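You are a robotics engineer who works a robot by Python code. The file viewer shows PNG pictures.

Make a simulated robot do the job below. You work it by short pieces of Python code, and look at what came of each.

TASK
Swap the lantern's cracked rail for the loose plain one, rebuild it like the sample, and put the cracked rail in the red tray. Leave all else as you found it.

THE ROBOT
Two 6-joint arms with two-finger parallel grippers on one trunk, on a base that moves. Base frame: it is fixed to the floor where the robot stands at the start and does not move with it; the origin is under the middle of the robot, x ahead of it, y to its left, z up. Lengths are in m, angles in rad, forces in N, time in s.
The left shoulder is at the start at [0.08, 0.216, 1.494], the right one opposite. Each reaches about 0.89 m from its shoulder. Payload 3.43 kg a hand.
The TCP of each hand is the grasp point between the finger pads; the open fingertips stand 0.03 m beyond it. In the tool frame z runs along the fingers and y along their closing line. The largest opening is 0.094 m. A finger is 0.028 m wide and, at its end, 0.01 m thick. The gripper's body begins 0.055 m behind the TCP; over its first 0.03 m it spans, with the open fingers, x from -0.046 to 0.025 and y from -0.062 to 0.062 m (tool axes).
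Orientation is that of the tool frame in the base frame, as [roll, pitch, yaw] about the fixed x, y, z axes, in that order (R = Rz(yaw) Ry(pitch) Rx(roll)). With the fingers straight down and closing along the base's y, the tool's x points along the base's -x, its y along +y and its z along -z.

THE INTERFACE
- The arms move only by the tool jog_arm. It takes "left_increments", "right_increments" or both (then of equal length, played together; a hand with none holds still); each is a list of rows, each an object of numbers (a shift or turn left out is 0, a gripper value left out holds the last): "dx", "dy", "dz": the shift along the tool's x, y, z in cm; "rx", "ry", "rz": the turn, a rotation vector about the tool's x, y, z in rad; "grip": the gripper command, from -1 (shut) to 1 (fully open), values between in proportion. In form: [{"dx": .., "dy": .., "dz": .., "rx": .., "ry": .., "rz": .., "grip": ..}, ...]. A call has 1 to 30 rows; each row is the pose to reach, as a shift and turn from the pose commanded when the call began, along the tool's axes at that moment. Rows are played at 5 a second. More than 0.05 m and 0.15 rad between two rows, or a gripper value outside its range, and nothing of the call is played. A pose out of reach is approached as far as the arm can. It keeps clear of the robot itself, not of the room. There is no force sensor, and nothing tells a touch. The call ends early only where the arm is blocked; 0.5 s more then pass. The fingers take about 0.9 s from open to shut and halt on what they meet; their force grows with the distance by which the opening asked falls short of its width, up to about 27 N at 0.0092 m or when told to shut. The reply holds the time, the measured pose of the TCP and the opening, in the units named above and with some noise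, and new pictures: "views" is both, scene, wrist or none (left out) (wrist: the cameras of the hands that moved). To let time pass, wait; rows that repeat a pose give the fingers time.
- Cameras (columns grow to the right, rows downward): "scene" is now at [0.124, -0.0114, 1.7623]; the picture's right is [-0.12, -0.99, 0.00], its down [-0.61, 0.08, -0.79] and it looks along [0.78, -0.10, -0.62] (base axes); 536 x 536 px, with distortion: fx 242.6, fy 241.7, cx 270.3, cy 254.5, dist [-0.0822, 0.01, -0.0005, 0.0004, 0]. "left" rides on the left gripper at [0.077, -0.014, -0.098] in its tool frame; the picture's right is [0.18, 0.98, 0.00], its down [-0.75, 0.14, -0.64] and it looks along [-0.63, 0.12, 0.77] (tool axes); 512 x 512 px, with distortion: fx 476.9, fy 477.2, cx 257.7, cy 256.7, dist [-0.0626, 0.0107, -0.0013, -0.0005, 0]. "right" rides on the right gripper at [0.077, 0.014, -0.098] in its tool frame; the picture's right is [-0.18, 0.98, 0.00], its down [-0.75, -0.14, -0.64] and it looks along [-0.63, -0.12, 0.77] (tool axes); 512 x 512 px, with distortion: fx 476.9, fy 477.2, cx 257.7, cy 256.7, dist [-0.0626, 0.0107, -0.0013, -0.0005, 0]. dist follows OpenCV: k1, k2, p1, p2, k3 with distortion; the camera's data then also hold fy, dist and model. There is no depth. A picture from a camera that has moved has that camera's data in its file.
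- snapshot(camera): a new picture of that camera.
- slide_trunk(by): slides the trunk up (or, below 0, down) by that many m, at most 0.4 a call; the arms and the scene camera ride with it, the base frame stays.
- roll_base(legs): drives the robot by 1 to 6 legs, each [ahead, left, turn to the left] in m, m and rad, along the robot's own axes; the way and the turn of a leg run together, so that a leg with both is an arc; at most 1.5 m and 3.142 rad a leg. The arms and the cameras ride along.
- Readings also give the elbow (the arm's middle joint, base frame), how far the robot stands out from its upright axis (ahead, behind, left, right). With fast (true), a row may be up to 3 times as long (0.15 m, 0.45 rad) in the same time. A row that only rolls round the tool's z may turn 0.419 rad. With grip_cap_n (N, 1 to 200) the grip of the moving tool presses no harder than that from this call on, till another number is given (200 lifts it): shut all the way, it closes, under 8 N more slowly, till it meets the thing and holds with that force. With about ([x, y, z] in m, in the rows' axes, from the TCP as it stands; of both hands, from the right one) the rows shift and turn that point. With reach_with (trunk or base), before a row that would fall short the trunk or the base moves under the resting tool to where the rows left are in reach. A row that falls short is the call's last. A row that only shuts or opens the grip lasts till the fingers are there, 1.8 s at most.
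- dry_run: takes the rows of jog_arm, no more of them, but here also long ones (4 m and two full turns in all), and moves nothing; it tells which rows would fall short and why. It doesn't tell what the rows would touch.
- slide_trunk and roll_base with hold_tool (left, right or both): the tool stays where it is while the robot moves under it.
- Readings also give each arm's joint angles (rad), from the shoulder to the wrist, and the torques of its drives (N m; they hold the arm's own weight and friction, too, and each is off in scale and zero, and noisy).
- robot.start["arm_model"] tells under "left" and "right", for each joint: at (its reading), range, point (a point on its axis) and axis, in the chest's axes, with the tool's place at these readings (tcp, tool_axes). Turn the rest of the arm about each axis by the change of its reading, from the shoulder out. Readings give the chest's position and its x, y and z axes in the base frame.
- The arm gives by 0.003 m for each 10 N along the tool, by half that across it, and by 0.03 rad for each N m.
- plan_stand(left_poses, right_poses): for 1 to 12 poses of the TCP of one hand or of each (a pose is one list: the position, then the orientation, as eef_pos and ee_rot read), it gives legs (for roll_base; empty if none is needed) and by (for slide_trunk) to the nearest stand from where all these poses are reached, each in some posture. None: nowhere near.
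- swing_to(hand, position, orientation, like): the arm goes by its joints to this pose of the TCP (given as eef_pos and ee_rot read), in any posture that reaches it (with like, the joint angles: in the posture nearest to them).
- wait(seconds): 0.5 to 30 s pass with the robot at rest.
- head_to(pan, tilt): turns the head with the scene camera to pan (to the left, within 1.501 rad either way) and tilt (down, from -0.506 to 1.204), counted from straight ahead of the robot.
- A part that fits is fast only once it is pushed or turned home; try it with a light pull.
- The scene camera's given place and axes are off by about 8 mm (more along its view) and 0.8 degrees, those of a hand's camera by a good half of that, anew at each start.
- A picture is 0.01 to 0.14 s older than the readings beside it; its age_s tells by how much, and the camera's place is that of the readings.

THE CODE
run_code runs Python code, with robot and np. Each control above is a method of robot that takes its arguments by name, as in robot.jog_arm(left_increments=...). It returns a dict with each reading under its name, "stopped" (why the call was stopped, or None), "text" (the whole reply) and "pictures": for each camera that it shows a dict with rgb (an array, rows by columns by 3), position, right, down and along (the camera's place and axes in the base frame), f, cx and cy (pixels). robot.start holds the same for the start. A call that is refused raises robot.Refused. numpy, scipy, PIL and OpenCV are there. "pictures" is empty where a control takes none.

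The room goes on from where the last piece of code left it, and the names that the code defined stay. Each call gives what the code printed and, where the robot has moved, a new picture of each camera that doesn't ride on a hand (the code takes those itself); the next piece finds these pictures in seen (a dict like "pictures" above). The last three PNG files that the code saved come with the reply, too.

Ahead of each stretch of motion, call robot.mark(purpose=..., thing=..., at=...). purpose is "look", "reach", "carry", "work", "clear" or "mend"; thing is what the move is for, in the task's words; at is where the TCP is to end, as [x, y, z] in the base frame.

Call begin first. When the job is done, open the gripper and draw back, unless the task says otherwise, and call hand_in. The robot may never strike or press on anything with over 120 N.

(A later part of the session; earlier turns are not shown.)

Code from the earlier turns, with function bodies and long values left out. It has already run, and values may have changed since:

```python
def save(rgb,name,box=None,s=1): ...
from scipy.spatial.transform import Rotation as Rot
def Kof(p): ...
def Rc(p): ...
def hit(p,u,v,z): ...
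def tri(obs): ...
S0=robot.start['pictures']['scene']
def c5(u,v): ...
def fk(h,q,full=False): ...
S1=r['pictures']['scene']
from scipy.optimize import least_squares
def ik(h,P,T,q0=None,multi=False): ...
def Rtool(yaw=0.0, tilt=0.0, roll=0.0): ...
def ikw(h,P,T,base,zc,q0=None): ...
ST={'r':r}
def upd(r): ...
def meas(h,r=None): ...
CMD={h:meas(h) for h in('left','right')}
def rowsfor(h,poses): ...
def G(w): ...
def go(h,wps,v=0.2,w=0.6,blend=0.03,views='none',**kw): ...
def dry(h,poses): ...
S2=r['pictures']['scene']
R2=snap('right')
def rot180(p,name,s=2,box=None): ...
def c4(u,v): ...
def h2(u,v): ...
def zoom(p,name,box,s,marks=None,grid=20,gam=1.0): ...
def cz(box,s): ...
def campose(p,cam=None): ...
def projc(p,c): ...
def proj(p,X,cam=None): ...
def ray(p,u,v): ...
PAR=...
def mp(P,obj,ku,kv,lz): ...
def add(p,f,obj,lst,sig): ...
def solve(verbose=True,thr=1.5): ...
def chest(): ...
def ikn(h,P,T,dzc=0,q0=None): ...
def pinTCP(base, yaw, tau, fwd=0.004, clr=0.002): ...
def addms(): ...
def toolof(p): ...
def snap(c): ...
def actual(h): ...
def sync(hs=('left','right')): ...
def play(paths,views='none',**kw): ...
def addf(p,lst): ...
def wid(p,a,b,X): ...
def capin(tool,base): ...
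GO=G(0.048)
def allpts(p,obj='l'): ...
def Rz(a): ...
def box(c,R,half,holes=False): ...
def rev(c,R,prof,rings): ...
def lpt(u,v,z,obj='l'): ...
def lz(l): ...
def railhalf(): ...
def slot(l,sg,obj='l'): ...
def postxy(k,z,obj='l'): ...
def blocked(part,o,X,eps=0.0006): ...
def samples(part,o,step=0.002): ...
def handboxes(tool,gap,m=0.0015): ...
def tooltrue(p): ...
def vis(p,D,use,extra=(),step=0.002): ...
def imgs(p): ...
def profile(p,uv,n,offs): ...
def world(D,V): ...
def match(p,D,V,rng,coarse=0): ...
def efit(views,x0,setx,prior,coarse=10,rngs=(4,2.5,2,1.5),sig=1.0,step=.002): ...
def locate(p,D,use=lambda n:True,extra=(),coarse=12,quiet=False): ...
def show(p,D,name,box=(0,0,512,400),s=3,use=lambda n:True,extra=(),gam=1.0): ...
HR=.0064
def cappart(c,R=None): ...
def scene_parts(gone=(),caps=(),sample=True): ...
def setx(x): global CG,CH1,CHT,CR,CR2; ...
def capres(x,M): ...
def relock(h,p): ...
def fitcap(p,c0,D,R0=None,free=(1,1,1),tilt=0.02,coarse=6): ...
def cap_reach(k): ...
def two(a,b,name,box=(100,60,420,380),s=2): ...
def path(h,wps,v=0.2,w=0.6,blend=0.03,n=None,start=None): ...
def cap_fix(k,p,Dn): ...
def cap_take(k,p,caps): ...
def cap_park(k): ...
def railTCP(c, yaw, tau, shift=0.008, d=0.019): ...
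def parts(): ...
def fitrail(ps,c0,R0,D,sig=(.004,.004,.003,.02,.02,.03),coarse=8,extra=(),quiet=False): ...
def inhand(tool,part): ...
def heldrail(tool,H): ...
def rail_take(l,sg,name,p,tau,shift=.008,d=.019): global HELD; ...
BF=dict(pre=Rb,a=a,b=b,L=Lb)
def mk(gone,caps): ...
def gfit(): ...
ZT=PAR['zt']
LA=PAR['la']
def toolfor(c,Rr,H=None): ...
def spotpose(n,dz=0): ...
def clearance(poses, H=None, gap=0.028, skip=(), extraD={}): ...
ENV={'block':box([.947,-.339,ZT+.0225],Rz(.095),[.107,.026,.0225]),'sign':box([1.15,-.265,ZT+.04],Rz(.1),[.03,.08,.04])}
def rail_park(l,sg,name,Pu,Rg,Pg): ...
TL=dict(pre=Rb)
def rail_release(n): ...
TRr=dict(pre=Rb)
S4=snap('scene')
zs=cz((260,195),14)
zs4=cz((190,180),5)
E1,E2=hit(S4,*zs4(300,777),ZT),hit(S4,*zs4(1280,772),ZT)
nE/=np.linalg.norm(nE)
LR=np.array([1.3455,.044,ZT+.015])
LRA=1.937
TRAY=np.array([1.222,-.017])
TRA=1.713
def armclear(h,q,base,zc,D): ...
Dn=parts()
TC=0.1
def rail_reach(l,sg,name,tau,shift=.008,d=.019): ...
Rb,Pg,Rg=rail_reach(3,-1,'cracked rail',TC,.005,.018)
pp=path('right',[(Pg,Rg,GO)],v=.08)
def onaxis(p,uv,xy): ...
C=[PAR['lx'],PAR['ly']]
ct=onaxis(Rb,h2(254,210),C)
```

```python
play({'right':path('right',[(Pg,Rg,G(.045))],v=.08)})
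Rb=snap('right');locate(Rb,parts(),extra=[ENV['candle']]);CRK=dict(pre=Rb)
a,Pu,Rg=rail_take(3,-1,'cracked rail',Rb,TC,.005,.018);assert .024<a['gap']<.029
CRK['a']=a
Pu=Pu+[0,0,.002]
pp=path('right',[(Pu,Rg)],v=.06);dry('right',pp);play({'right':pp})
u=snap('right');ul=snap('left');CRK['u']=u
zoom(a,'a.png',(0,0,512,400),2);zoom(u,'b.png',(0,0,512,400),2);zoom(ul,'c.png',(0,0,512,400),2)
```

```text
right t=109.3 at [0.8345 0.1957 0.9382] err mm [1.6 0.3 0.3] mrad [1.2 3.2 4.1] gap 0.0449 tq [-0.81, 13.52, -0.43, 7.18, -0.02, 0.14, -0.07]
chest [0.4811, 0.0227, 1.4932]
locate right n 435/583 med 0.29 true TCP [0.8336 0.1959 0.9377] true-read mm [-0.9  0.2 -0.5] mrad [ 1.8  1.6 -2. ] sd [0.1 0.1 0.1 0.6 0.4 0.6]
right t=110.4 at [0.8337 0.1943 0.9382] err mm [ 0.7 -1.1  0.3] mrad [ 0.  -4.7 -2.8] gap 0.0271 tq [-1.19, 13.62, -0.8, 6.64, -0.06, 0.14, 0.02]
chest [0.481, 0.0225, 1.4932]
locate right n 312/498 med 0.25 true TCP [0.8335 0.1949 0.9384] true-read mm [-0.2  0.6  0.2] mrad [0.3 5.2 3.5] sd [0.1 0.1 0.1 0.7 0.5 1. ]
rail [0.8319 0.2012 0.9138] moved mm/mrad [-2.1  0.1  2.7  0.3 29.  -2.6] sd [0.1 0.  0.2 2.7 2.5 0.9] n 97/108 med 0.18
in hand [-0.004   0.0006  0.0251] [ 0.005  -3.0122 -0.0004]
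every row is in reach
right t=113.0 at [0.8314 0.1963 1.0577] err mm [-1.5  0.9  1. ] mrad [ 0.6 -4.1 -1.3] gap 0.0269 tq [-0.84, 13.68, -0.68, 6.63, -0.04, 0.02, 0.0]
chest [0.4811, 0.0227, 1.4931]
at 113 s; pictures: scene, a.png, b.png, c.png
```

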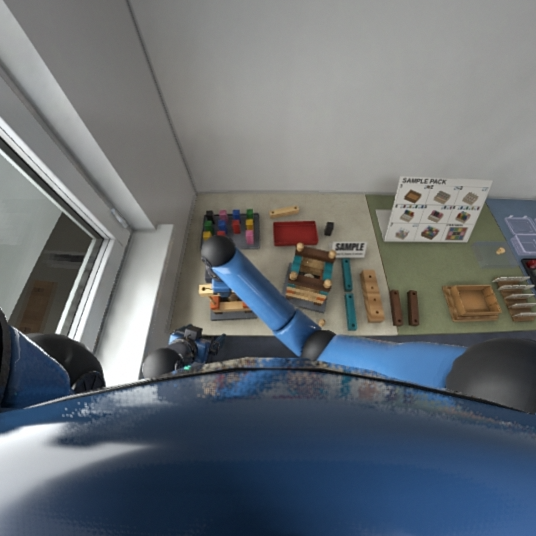

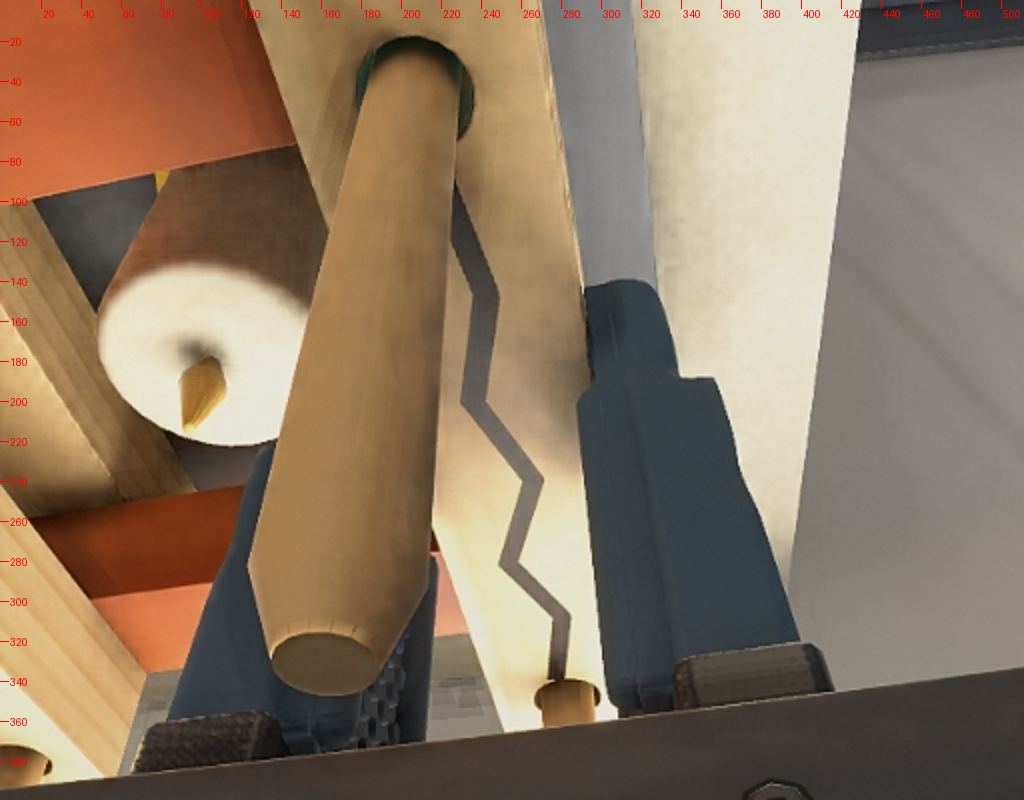

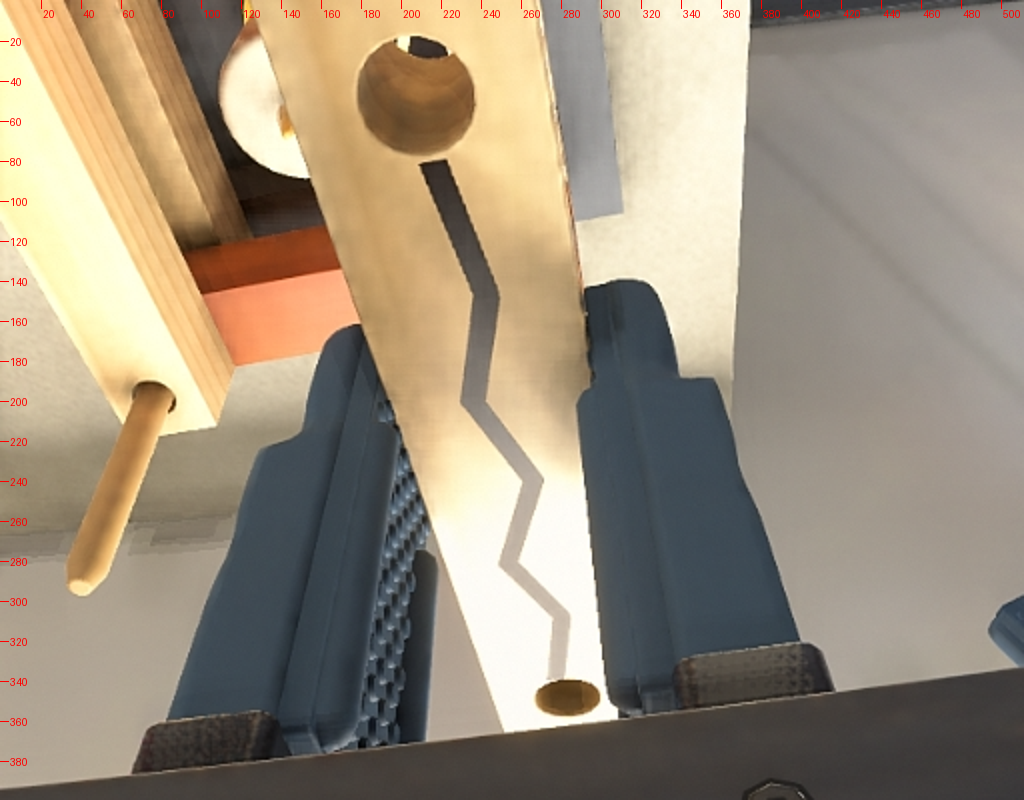

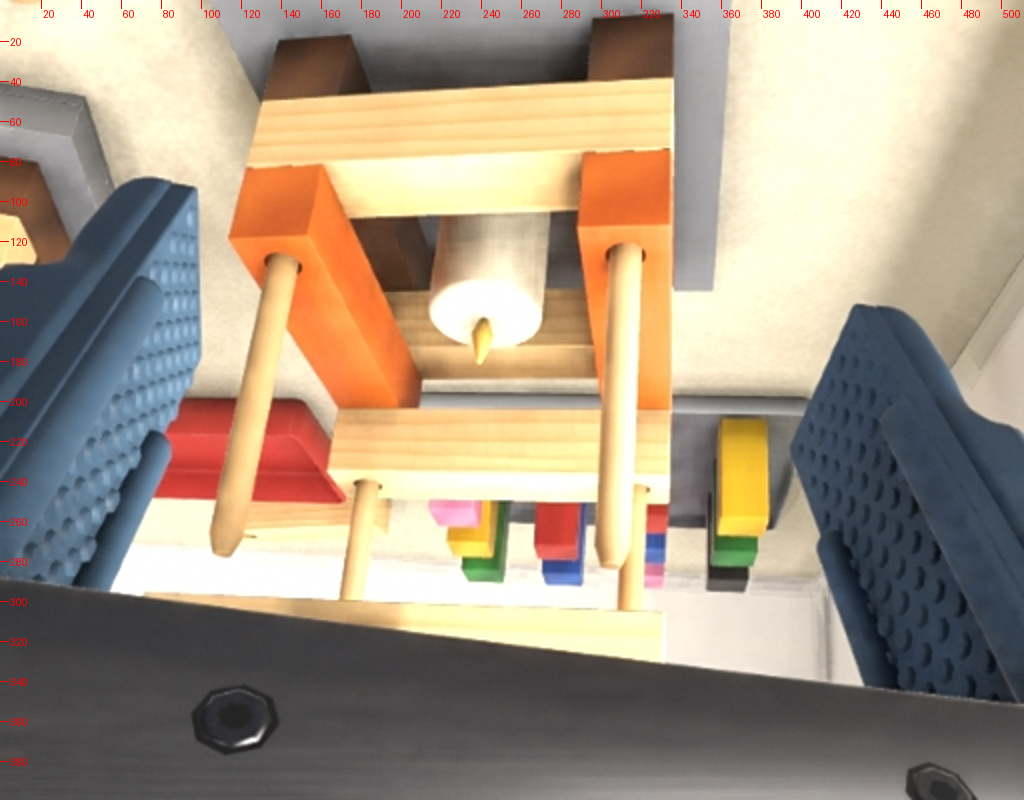

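```python
c,Rr=slot(3,-1);Pg_,Rg_=railTCP(c,LA+np.pi/2,TC,.005,.018);HELD=(Rg_.T@(c-Pg_),Rg_.T@Rr)
P,R=CMD['right'];Pw=np.array([1.135,.04,1.04]);Rw=Rtool(TRA,TC)
pp=path('right',[(P+[.02,-.012,.006],R,None,.15),([1.0,.075,1.066],Rw),([1.09,.05,1.062],Rw),(Pw,Rw)],v=.2,blend=.03)
clearance(pp,HELD);t=robot.dry_run(right_increments=rowsfor('right',pp))['text'];print(t)
def leg(to):
    c,Rb=chest();th=np.arctan2(Rb[1,0],Rb[0,0]);d=Rz(-th)[:2,:2]@(np.array(to[:2])-c[:2]);D=to[2]-th
    v=Rz(-D/2)[:2,:2]@d*(D/2)/np.sin(D/2);return [float(v[0]),float(v[1]),float(D)]
c_,Rb_=chest();HOME=[c_[0],c_[1],np.arctan2(Rb_[1,0],Rb_[0,0])];FAR=[.59,.0,.5];print(HOME,leg(FAR))
for t_ in(0,.25,.5,.75,1):
    b_=np.array(HOME)*(1-t_)+np.array(FAR)*t_;q,e=ikw('right',Pw,Rw,b_,1.493,q0=[0,.5,0,1,0,-1.5,-1.2]);print(q,round(e,4),armclear('right',q,b_,1.493,parts()))
```

```text
clearance {'b': (0.089, 'scapBL', 9), 'c': (0.124, 'scapBL', 8), 'f': (0.034, 'postFR', 1), 'r': (0.015, 'scapBL', 6)} of 10
every row is in reach
[np.float64(0.4811), np.float64(0.0227), np.float64(0.08931993942774)] [0.09830346916133335, -0.05372453946547749, 0.41068006057226003]
[-0.2623  0.7533  0.      0.9016  0.0981 -1.6338 -1.3543] 0.0 (0.171, 'fore', 'scapFL')
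[-0.1803  0.5803  0.      1.2116  0.0993 -1.7682 -1.3202] 0.0 (0.143, 'fore', 'scapFL')
[-0.0975  0.4402  0.      1.4444  0.1011 -1.8585 -1.2911] 0.0 (0.12, 'elb', 'scapFR')
[-0.0134  0.3151  0.      1.6372  0.1028 -1.924  -1.2655] 0.0 (0.099, 'elb', 'scapFR')
[ 0.0721  0.1978  0.      1.8033  0.1042 -1.971  -1.2432] 0.0 (0.084, 'elb', 'scapFR')
at 113 s; pictures: scene
```

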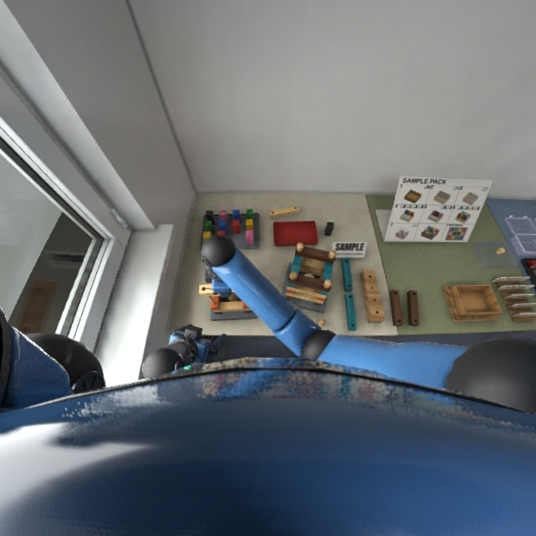

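```python
Pw=np.array([1.14,.04,1.035])
pp=path('right',[(P+[.02,-.012,.008],R,None,.15),([1.0,.085,1.072],Rw),([1.09,.055,1.066],Rw),(Pw,Rw)],v=.2,blend=.03)
clearance(pp,HELD);t=robot.dry_run(right_increments=rowsfor('right',pp))['text'];print(t);assert t.startswith('every')
robot.mark(purpose='carry',thing='cracked rail',at=[1.223,-.025,.828])
play({'right':pp})
W0=snap('right')
r=upd(robot.roll_base(legs=[leg(FAR)],hold_tool='right'));print(r['text'])
sync()
W1=snap('right');WL=snap('left')
zoom(W1,'a.png',(0,0,512,400),2);zoom(WL,'b.png',(0,0,512,400),2)
```

```text
clearance {'b': (0.087, 'scapBL', 10), 'c': (0.123, 'scapBL', 9), 'f': (0.036, 'postFR', 1), 'r': (0.021, 'postFL', 0)} of 11
every row is in reach
right t=115.7 at [1.1398 0.0385 1.0372] err mm [-0.2 -1.5  2.2] mrad [-1.6 -7.9 -2.8] gap 0.0269 tq [-1.38, 20.09, -1.12, 7.24, -0.07, -0.06, 0.11]
chest [0.4811, 0.0226, 1.4931]
t: 119.6
left_eef_pos: [0.6933, 0.2782, 1.0297]
left_ee_rot: [3.137, 0.496, -2.884]
left_finger_gap: 0.0941
left_joint angles: [0.042, -0.93, 0.0, 2.499, 0.145, -1.093, -0.318]
left_joint torques: [-0.24, -6.02, -0.19, 7.22, 0.2, 0.5, 0.05]
left_elbow: [0.3247, 0.0894, 1.2467]
right_eef_pos: [1.1384, 0.04, 1.0377]
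right_ee_rot: [-3.137, 0.099, -1.431]
right_finger_gap: 0.0269
right_joint angles: [0.075, 0.204, 0.0, 1.784, 0.099, -1.955, -1.248]
right_joint torques: [-1.23, 11.74, -0.93, 7.25, -0.02, 0.08, -0.07]
right_elbow: [0.862, -0.1059, 1.1479]
trunk travel left (down, up): [-0.825, 0.015]
robot x, y, heading: [0.5886, -0.0004, 0.503]
stands out: [0.554, 0.394, 0.342, 0.346]
chest position: [0.5901, 0.0007, 1.4941]
chest axes: [[0.8781, 0.4785, -0.0003], [-0.4785, 0.8781, 0.0001], [0.0003, 0.0, 1.0]]
head pan, tilt: [0.002, 1.051]
at 120 s; pictures: scene, a.png, b.png
```

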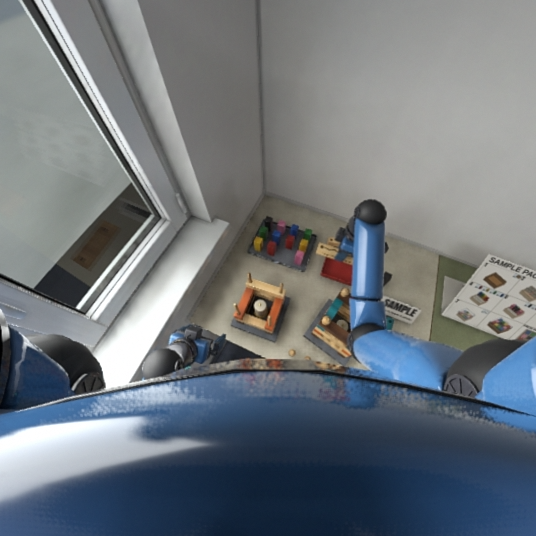

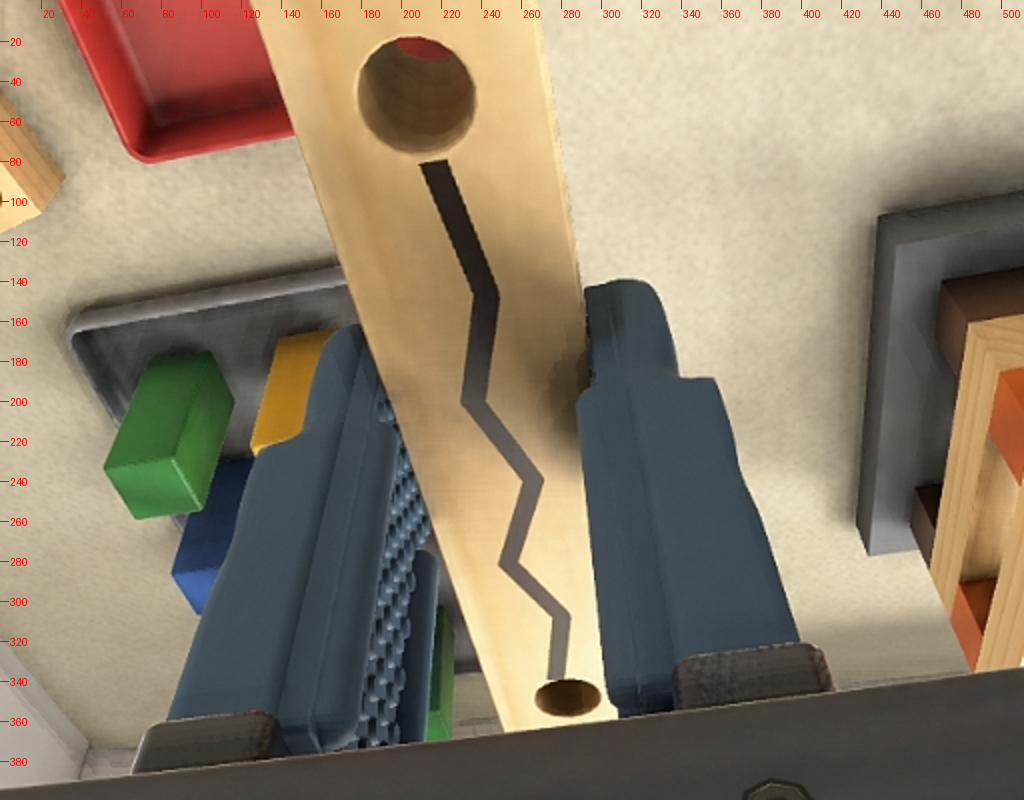

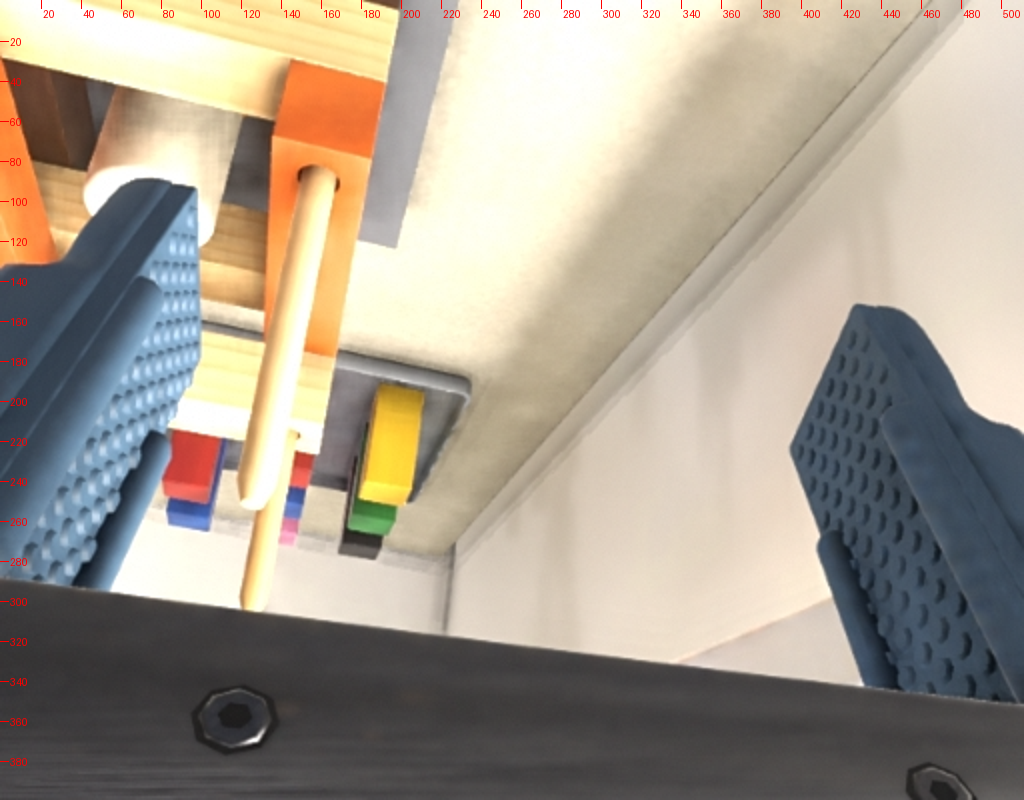

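```python
locate(W1,parts(),extra=[heldrail(W1['tool'],HELD)],coarse=8)
zrr=cz((365,215),14)
print('rim BL',tri([(W1,*h2(140,162)),(R2,*zrr(520,265))]),hit(W1,*h2(140,162),ZT+.025))
print('floor BL',tri([(W1,*h2(150,115)),(R2,*zrr(435,48))]))
print('floor BR',tri([(TRr['u'],*h2(108,597)),(S2,*zs(757,412))]))
print('rail end',hit(W1,*h2(66,178),ZT),hit(W1,*h2(44,213),ZT+.03))
zoom(W1,'a.png',(0,0,170,130),7);zoom(TRr['u'],'b.png',(0,200,160,330),7)
Pt,Rt=toolfor(np.r_[TRAY,ZT+.004+.015],Rz(TRA))
pp=path('right',[(Pt+[-.01,.005,.13],Rt),(Pt+[0,0,.03],Rt,None,.17),(Pt,Rt,None,.045)],v=.2,blend=.05)
clearance(pp,HELD);dry('right',pp)
for P_,R_,_ in pp[::2]+pp[-1:]:
    q,e=ikn('right',P_,R_,q0=ST['r']['right_joint angles']);print(P_,armclear('right',q,FAR,1.494,parts()))
```

```text
locate right n 673/706 med 0.10 true TCP [1.138  0.0391 1.0384] true-read mm [-1.3 -1.3  0. ] mrad [-0.3  1.2 -3.1] sd [0.6 0.8 0.4 1.7 1.2 1.1]
rim BL (array([1.2633, 0.0898, 0.8112]), [array([0.1, 0.6]), array([-0.3, -0.1])]) [1.2646 0.0908 0.808 ]
floor BL (array([1.2653, 0.0862, 0.7842]), [array([0.8, 3.2]), array([-1.7, -0.2])])
floor BR (array([ 1.297 , -0.1071,  0.7824]), [array([0.4, 0.3]), array([0.1, 0.1])])
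rail end [1.305 0.106 0.783] [1.3028 0.105  0.813 ]
clearance {'b': (0.085, 'scapBL', 0), 'c': (0.123, 'scapBL', 0), 'f': (0.085, 'scapBL', 0), 'r': (0.1, 's5+', 0)} of 11
every row is in reach
[1.1504 0.0313 1.0264] (0.086, 'elb', 'scapFR')
[ 1.1945 -0.0047  0.9777] (0.087, 'elb', 'scapBR')
[ 1.2168 -0.0217  0.9207] (0.072, 'elb', 'scapBR')
[ 1.2228 -0.0248  0.8584] (0.06, 'fore', 'scapBL')
[ 1.2231 -0.0249  0.8415] (0.057, 'fore', 'scapBL')
[ 1.2231 -0.0249  0.8288] (0.055, 'fore', 'scapBL')
[ 1.2231 -0.0249  0.8288] (0.055, 'fore', 'scapBL')
at 120 s; pictures: scene, a.png, b.png
```

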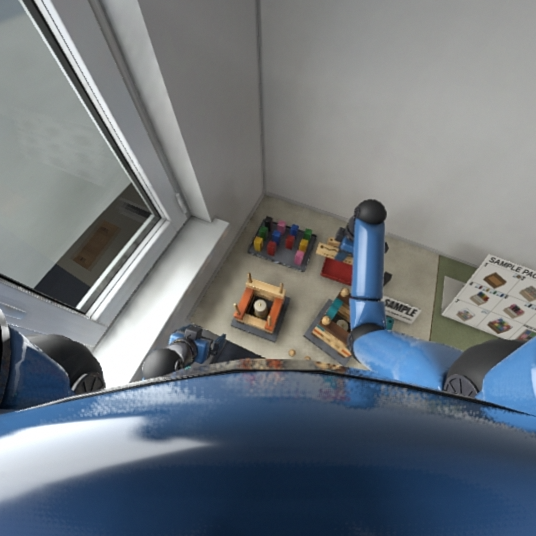

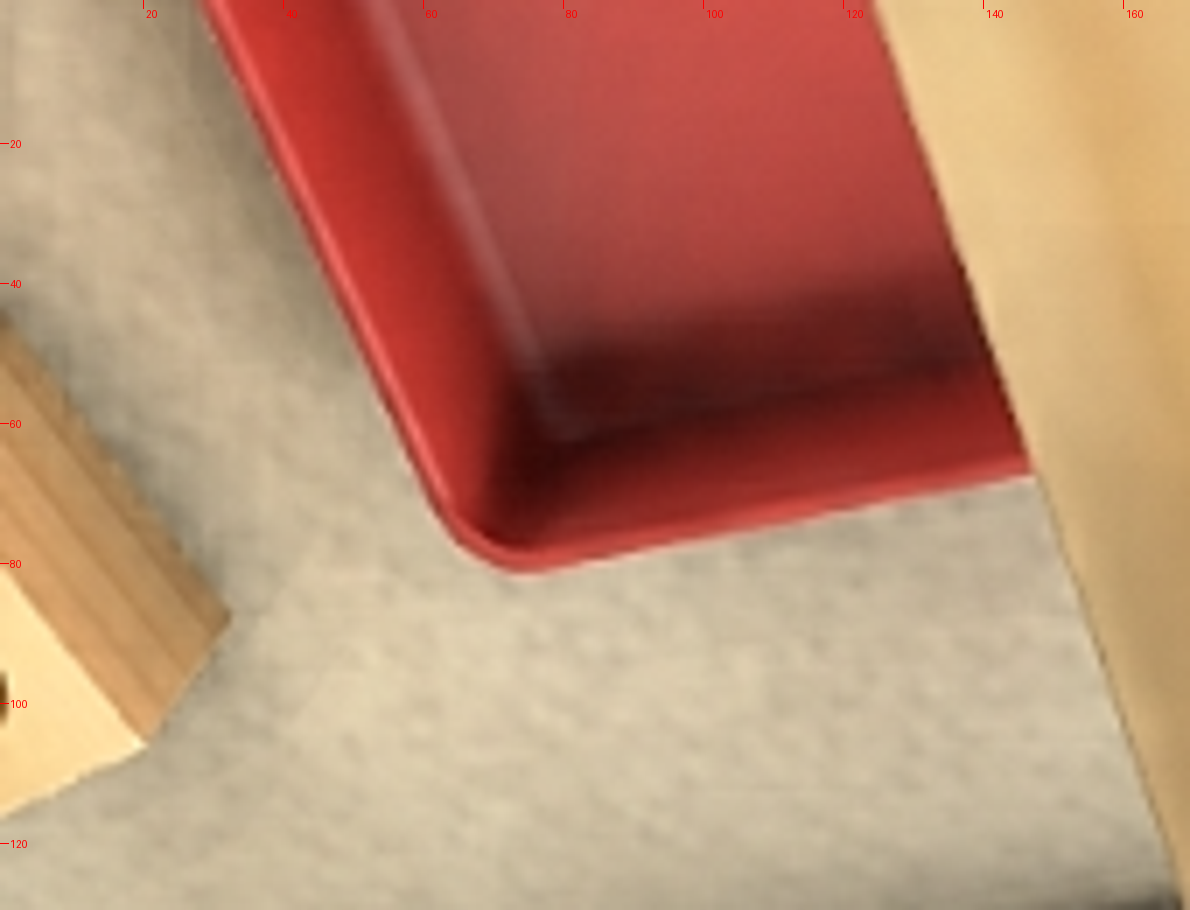

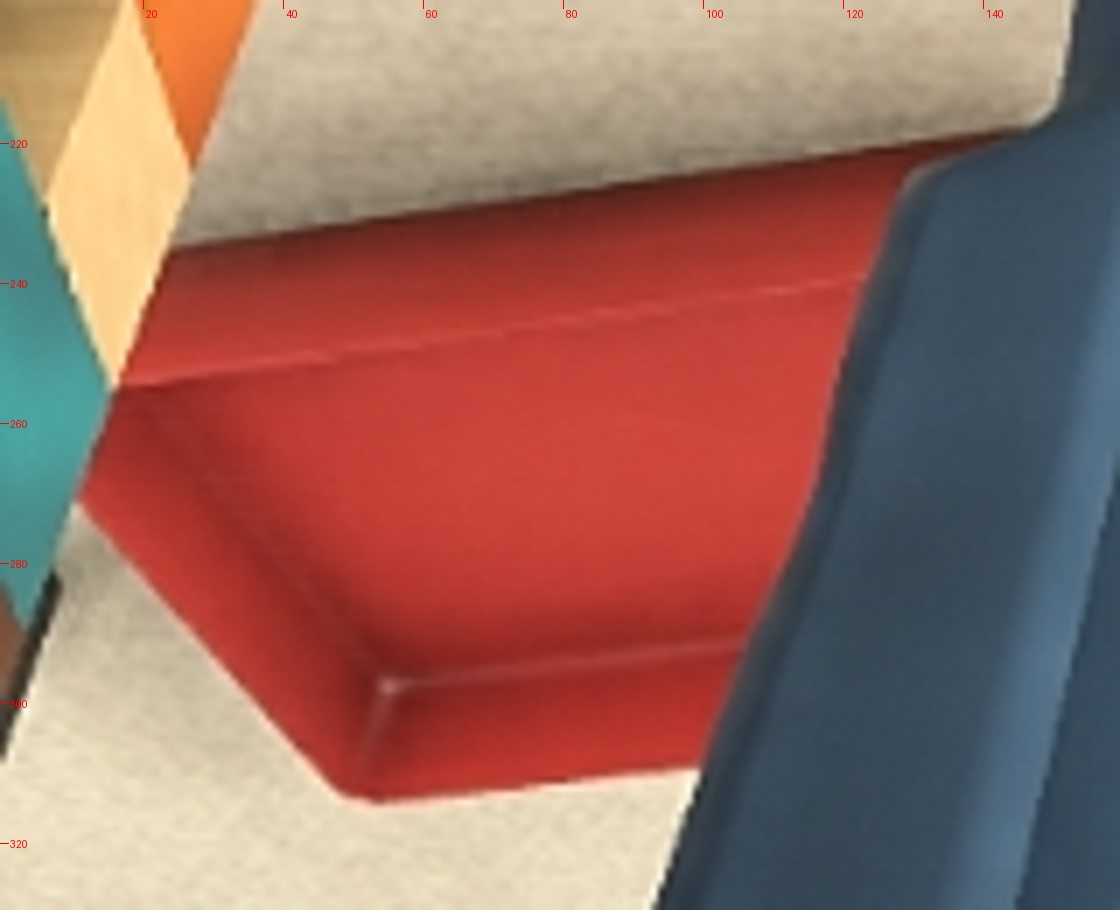

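```python
relock('right',W1)
Pt,Rt=toolfor(np.r_[TRAY+[-.002,0],ZT+.003+.015],Rz(TRA))
pp=path('right',[(Pt+[-.01,.005,.13],Rt),(Pt+[0,0,.03],Rt,None,.17),(Pt,Rt,None,.045)],v=.2,blend=.05)
play({'right':pp});a=snap('right');zoom(a,'a.png',(0,0,512,400),2)
```

```text
right t=122.0 at [ 1.2235 -0.0243  0.8292] err mm [2.4 0.6 1.5] mrad [ 1.8 -2.2 -2.7] gap 0.0269 tq [-1.01, 14.47, -1.2, 6.19, -0.11, 0.02, -0.04]
chest [0.59, 0.0007, 1.4942]
at 122 s; pictures: scene, a.png
```

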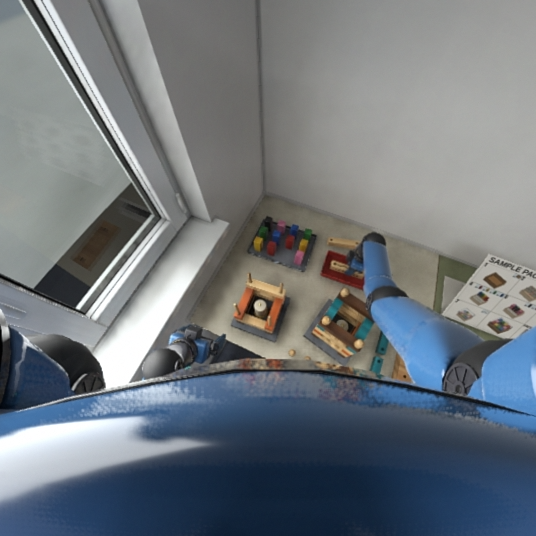

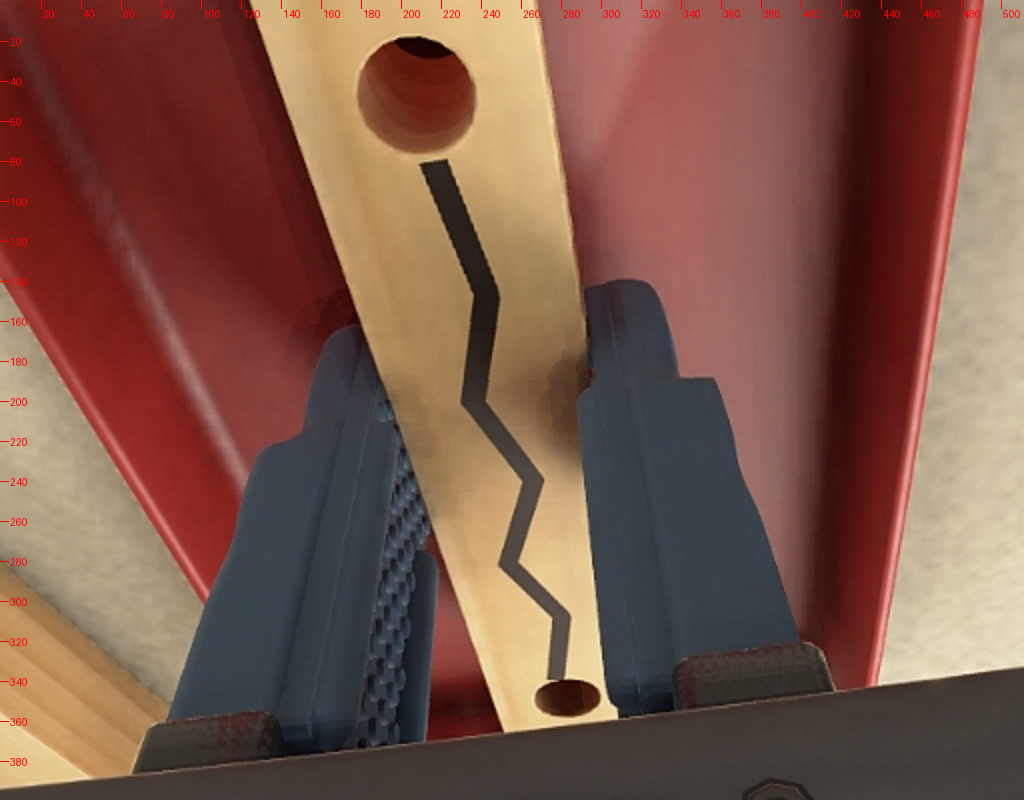

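```python
P,R=CMD['right'];P=P-[0,0,.0015]
LR=np.array([1.342,.0445,ZT+.015])
Pg,Rg=railTCP(LR,LRA,TC,.005,.018);DZ=0.19
Pa=Pg+[0,0,.035+DZ]
pp=path('right',[(P+[0,0,.05],R,GO,.15),([1.27,0.0,.96],Rtool(1.82,TC),GO),(Pa,Rg,G(.055))],v=.22,blend=.04,start=(P,R))
t=robot.dry_run(right_increments=rowsfor('right',pp))['text'];print(t);assert t.startswith('every')
for P_,zc in((Pa,1.494),(Pa-[0,0,DZ],1.494-DZ),(Pg,1.494-DZ)):
    q,e=ikn('right',P_,Rg,dzc=zc-1.494,q0=ST['r']['right_joint angles']);print(P_,q,e,armclear('right',q,[.59,.0007,.499],zc,parts()))
play({'right':[(P,R,None),(P,R,GO)]});b=snap('right')
robot.mark(purpose='reach',thing='loose plain rail',at=Pg.tolist())
play({'right':pp});c1=snap('right')
two(a,b,'a.png',(0,0,512,400),1);zoom(c1,'b.png',(0,0,512,400),2)
print(ST['r']['right_elbow'])
```

```text
every row is in reach
[1.3449 0.037  1.0498] [ 0.2201  0.8369  0.      0.7709  0.0996 -1.6161 -1.6544] 6.008091408020203e-12 (0.208, 'elb', 'scapBL')
[1.3449 0.037  0.8598] [ 0.2201  0.8369  0.      0.7709  0.0996 -1.6161 -1.6544] 6.008091408020203e-12 (0.03, 'elb', 'scapBL')
[1.3449 0.037  0.8248] [ 0.2201  0.8687  0.      0.5983  0.1    -1.4761 -1.6684] 3.4495841224957466e-14 (0.037, 'elb', 'scapBL')
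right t=123.0 at [ 1.2238 -0.024   0.8261] err mm [ 2.7  0.9 -0.2] mrad [ 1.5 -1.6  1.9] gap 0.0481 tq [-0.69, 14.92, -1.19, 6.32, -0.02, 0.0, 0.06]
chest [0.5903, 0.0007, 1.4941]
right t=125.1 at [1.345  0.0372 1.0514] err mm [0.1 0.2 1.6] mrad [2.  1.3 0.6] gap 0.0551 tq [-0.77, 20.88, -0.8, 6.87, 0.06, 0.02, 0.13]
chest [0.5898, 0.0007, 1.4941]
[1.0466, -0.0695, 1.2805]
at 125 s; pictures: scene, a.png, b.png
```

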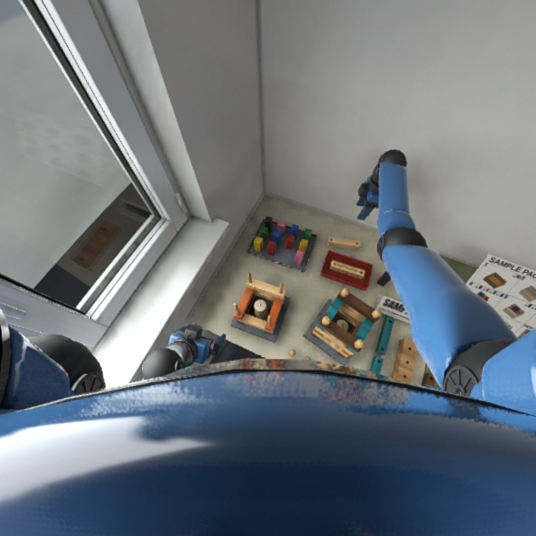

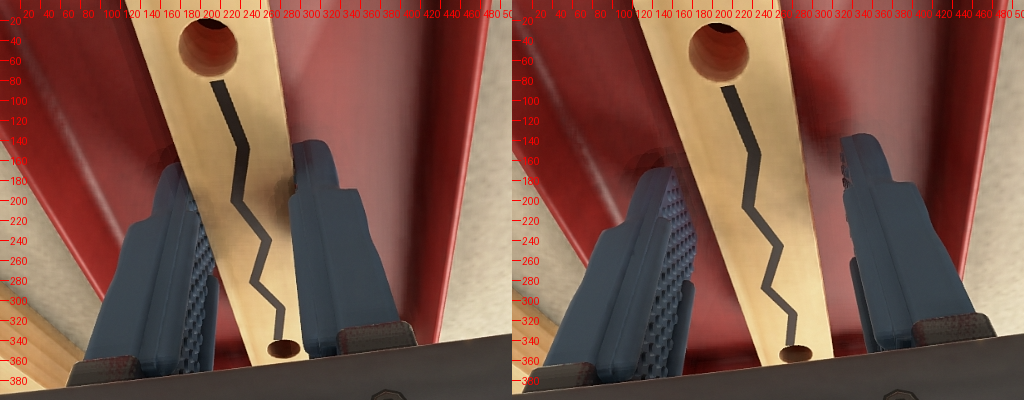

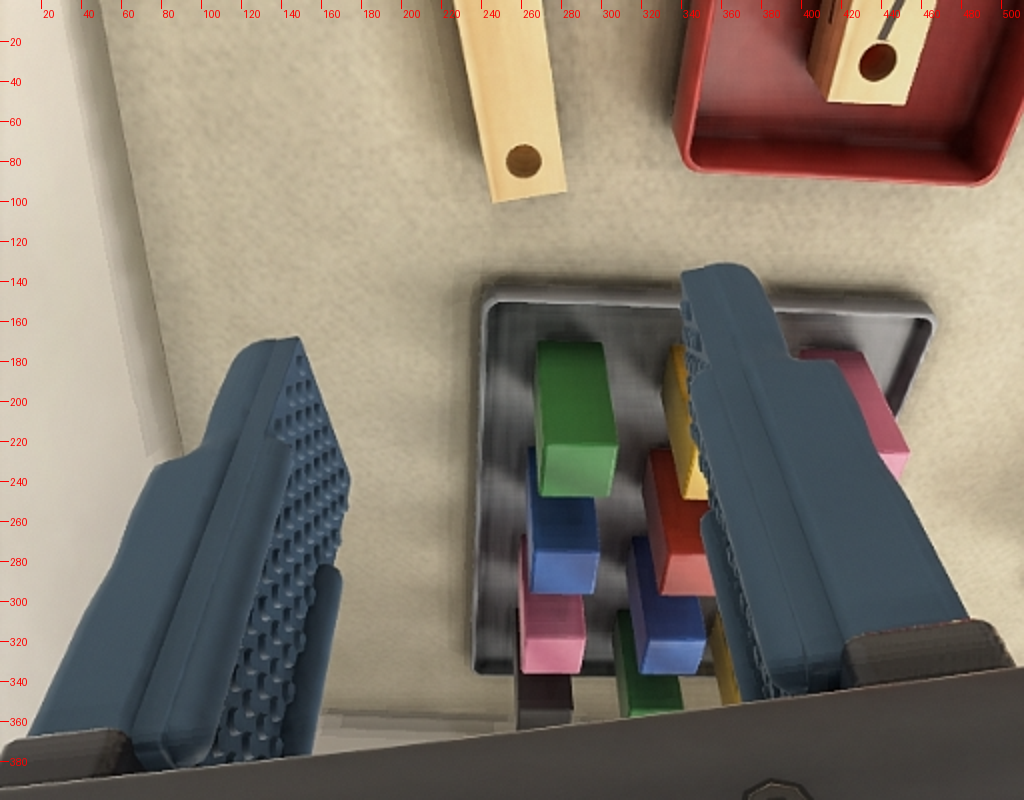

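```python
rl=fitrail([c1],LR,Rz(LRA),{},sig=(.006,.006,.001,.003,.003,.03),coarse=12)
DZ=.18
for P_,zc in((Pa-[0,0,DZ],1.494-DZ),(Pg,1.494-DZ)):
    q,e=ikn('right',P_,Rg,dzc=zc-1.494,q0=ST['r']['right_joint angles']);print(P_,q,e,armclear('right',q,[.59,.0007,.499],zc,parts()))
r=upd(robot.slide_trunk(by=-DZ));print(r['text']);sync()
c2=snap('right')
rl=fitrail([c2],rl['c'],rl['R'],{},sig=(.006,.006,.003,.003,.004,.03),coarse=12)
show(c2,{'rail':rl},'a.png',s=2);print(Rot.from_matrix(rl['R']).as_euler('xyz'))
```

```text
rail [1.3427 0.0432 0.799 ] moved mm/mrad [ -1.5  -0.2   1.    1.5  -0.1 -15.3] sd [0.6 0.2 1.2 3.  3.  3.4] n 147/147 med 0.24
[1.3449 0.037  0.8698] [ 0.2201  0.8377  0.      0.7693  0.0997 -1.6155 -1.6545] 1.7183023713188832e-13 (0.039, 'elb', 'scapBL')
[1.3449 0.037  0.8248] [ 0.2201  0.8897  0.      0.5244  0.1007 -1.4237 -1.6738] 3.270622295060081e-14 (0.051, 'elb', 'scapBL')
t: 127.9
left_eef_pos: [0.6921, 0.2784, 0.8501]
left_ee_rot: [3.137, 0.496, -2.884]
left_finger_gap: 0.0941
left_joint angles: [0.042, -0.932, 0.0, 2.503, 0.145, -1.094, -0.318]
left_joint torques: [-0.42, -5.73, -0.13, 7.02, 0.15, 0.56, 0.03]
left_elbow: [0.3279, 0.0859, 1.0701]
right_eef_pos: [1.3457, 0.0382, 0.8692]
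right_ee_rot: [-3.138, 0.1, -1.205]
right_finger_gap: 0.0551
right_joint angles: [0.218, 0.843, 0.0, 0.764, 0.099, -1.613, -1.651]
right_joint torques: [-0.52, 20.82, -0.94, 7.11, 0.01, 0.03, -0.05]
right_elbow: [1.0467, -0.069, 1.0994]
trunk travel left (down, up): [-0.645, 0.195]
robot x, y, heading: [0.5886, -0.0005, 0.503]
stands out: [0.733, 0.394, 0.342, 0.441]
chest position: [0.5905, -0.0005, 1.3135]
chest axes: [[0.8782, 0.4783, 0.0001], [-0.4783, 0.8782, 0.0001], [0.0, -0.0001, 1.0]]
head pan, tilt: [0.002, 1.051]
rail [1.3433 0.0429 0.799 ] moved mm/mrad [-0.5 -0.4 -0.  -0.1  3.9 -4. ] sd [0.5 0.1 0.4 3.  5.  1.1] n 160/160 med 0.24
[0.0014 0.0038 1.9178]
at 128 s; pictures: scene, a.png
```

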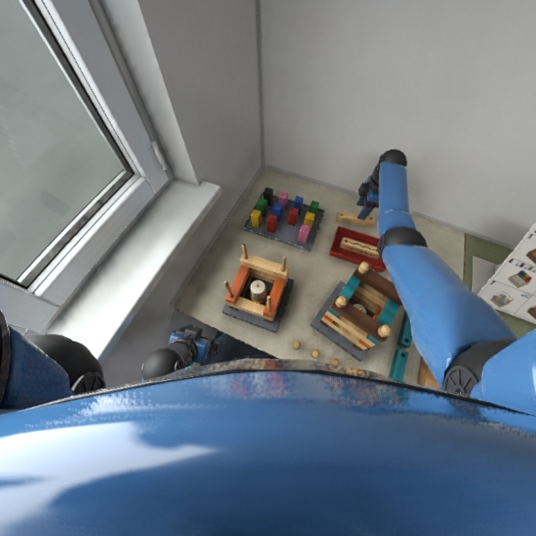

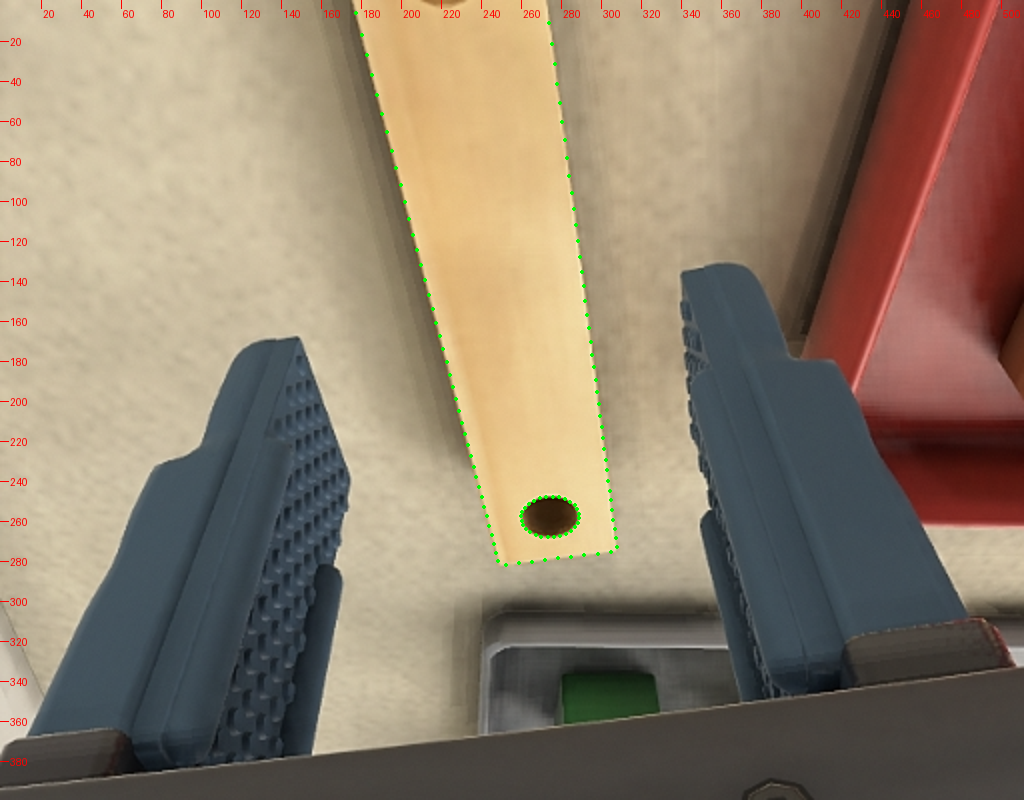

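```python
CMD['right']=c2['tool']
Pg,Rg=railTCP(rl['c'],Rot.from_matrix(rl['R']).as_euler('xyz')[2],TC,.005,.018)
pp=path('right',[(Pg,Rg,G(.046))],v=.08);dry('right',pp);play({'right':pp})
n0=snap('right');r0=fitrail([n0],rl['c'],rl['R'],{},sig=(.004,.004,.003,.004,.006,.02));H0=inhand(n0['tool'],r0);print('open',H0[0],Rot.from_matrix(H0[1]).as_rotvec())
assert abs(H0[0][1])<.003
play({'right':[(Pg,Rg,-1)]})
n1=snap('right');r1=fitrail([n1],r0['c'],r0['R'],{});H1=inhand(n1['tool'],r1);print('shut',H1[0],Rot.from_matrix(H1[1]).as_rotvec())
assert .024<n1['gap']<.029
two(n0,n1,'a.png',(100,0,420,380))
robot.mark(purpose='carry',thing='loose plain rail',at=[.833,.1954,1.05])
play({'right':path('right',[(Pg+[0,0,.045],Rg)],v=.12)})
r=upd(robot.slide_trunk(by=DZ));print(r['stopped'],r['chest position'],r['right_eef_pos']);sync()
```

```text
every row is in reach
right t=129.0 at [1.346  0.0342 0.825 ] err mm [-0.  -1.2 -0.8] mrad [2.2 2.  9.9] gap 0.0458 tq [-0.46, 21.75, -0.54, 6.95, 0.02, 0.05, 0.02]
chest [0.5908, -0.0003, 1.3134]
rail [1.3435 0.0429 0.7984] moved mm/mrad [-0.1 -0.2 -0.6 -5.2  3.5 -0.6] sd [0.1 0.  0.1 1.9 2.2 0.6] n 245/246 med 0.24
open [-0.0062 -0.0007  0.0274] [ 0.0155 -3.0314 -0.0083]
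right t=130.3 at [1.3447 0.0351 0.8245] err mm [-1.3 -0.3 -1.3] mrad [2.  1.3 3.2] gap 0.0269 tq [-1.13, 22.66, -1.17, 6.5, 0.06, -0.02, 0.0]
chest [0.5908, -0.0004, 1.3134]
rail [1.3416 0.0429 0.7988] moved mm/mrad [ 0.7  1.8  0.4 -3.5 -0.4  4.5] sd [0.2 0.1 0.2 2.6 2.3 1. ] n 113/123 med 0.04
shut [-0.0057  0.0003  0.0264] [-0.0017 -3.0323 -0.0119]
right t=131.3 at [1.3444 0.0355 0.8684] err mm [-1.6  0.1 -2.4] mrad [1.5 2.1 4.5] gap 0.0269 tq [-0.76, 21.95, -0.57, 6.64, 0.03, 0.07, 0.0]
chest [0.5907, -0.0005, 1.3134]
None [0.5902, 0.0012, 1.4932] [1.346, 0.0352, 1.0474]
at 134 s; pictures: scene, a.png
```

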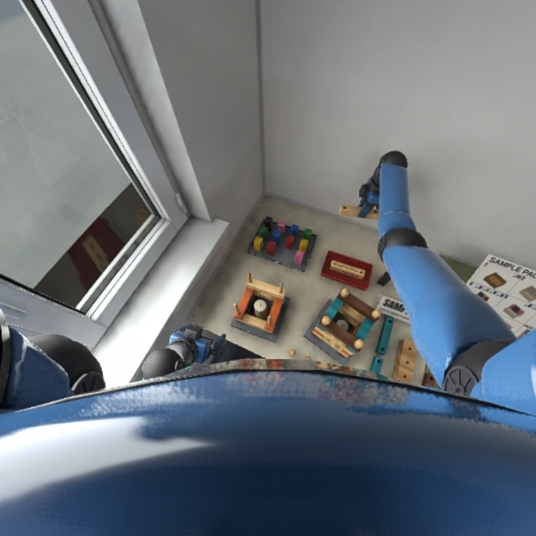

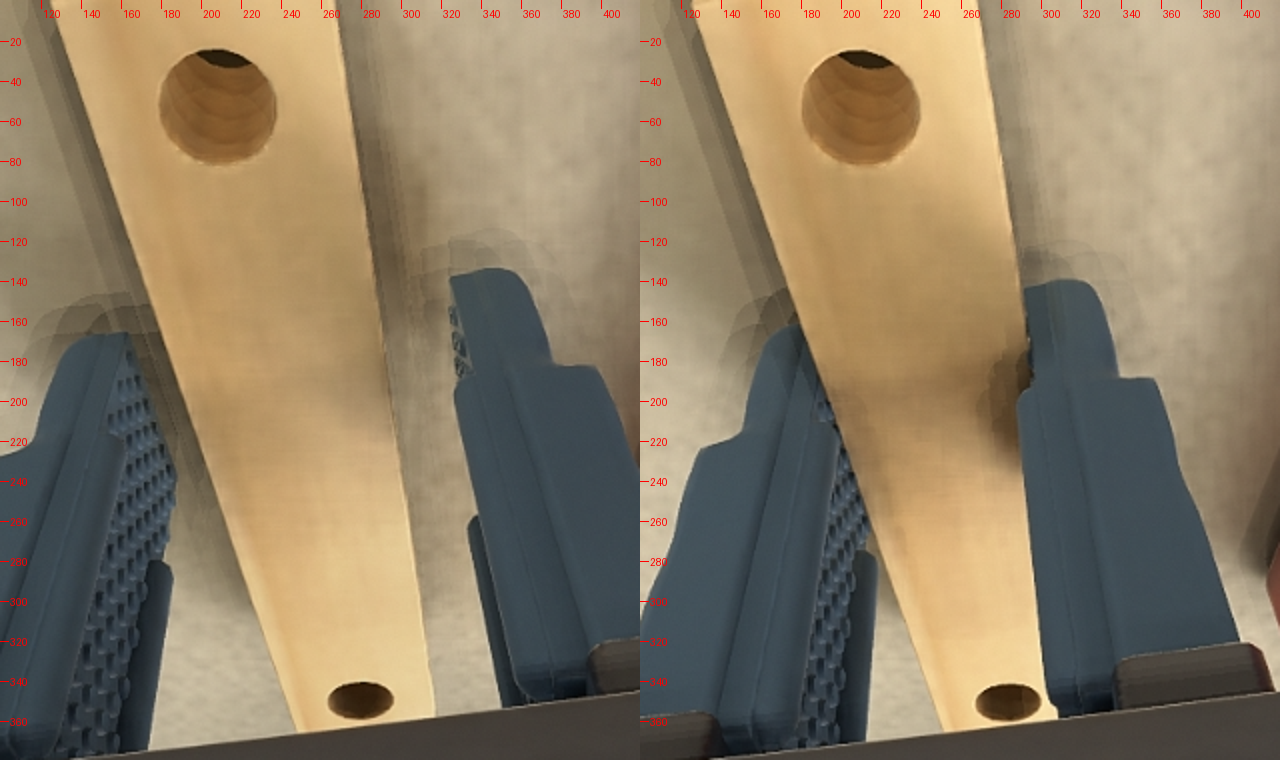

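```python
# hole radius from views where the rail's pose is well known
for nm,p,D,key in(('bf',BF['pre'],mk([],[])(),'l5-'),('tl',TL['pre'],mk(['l5-','l5+'],[])(),'l4+'),('new',n0,{'rail':r0},'rail')):
    V=vis(p,D,[key]);Pl,Tl=V[0][1],V[0][2];m=(np.abs(Pl[:,1])<.007)&(np.abs(Pl[:,0])<.065)&(Pl[:,0]<0);V=[(key,Pl[m],Tl[m])]
    q,n,w=match(p,D,V,2.5);pt=D[key];cc=np.array([-PAR['s']/2,0,PAR['h']/2])
    def f(x): X=(cc+[x[0],x[1],0]+(Pl[m]-cc)*x[2]/HR)@pt['R'].T+pt['c'];return ((proj(p,X)-q)*n).sum(1)*w
    print(nm,m.sum(),least_squares(f,[0,0,HR],x_scale=1e-3).x*1e3)
HELD=(np.array([(H0[0][0]+H1[0][0])/2,H1[0][1],(H0[0][2]+H1[0][2])/2]),H1[1])
Pw=np.array([1.14,.04,1.035])
pp=path('right',[(Pw,Rw)],v=.22);clearance(pp,HELD);dry('right',pp);play({'right':pp})
r=upd(robot.roll_base(legs=[leg(HOME)],hold_tool='right'));print(r['stopped'],r['chest position'],r['chest axes'],r['left_eef_pos']);sync()
```

```text
bf 20 [ 0.0869 -0.046   6.4517]
tl 20 [-0.0204  0.0279  6.308 ]
new 28 [-0.0611 -0.0294  6.2213]
clearance {'b': (0.087, 'scapBL', 5), 'c': (0.124, 'scapBL', 5), 'f': (0.079, 'scapBL', 5), 'r': (0.091, 's5+', 5)} of 6
every row is in reach
right t=135.7 at [1.1399 0.0417 1.0361] err mm [-0.1  1.7  1.1] mrad [-6.7 -5.2 -2.2] gap 0.0269 tq [-0.51, 12.09, -0.64, 6.57, 0.07, -0.07, -0.04]
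chest [0.5898, -0.0, 1.4928]
None [0.4826, 0.0211, 1.4932] [[0.9959, 0.0902, -0.0007], [-0.0902, 0.9959, 0.0001], [0.0007, -0.0001, 1.0]] [0.6877, 0.2367, 1.0301]
at 140 s; pictures: scene
```

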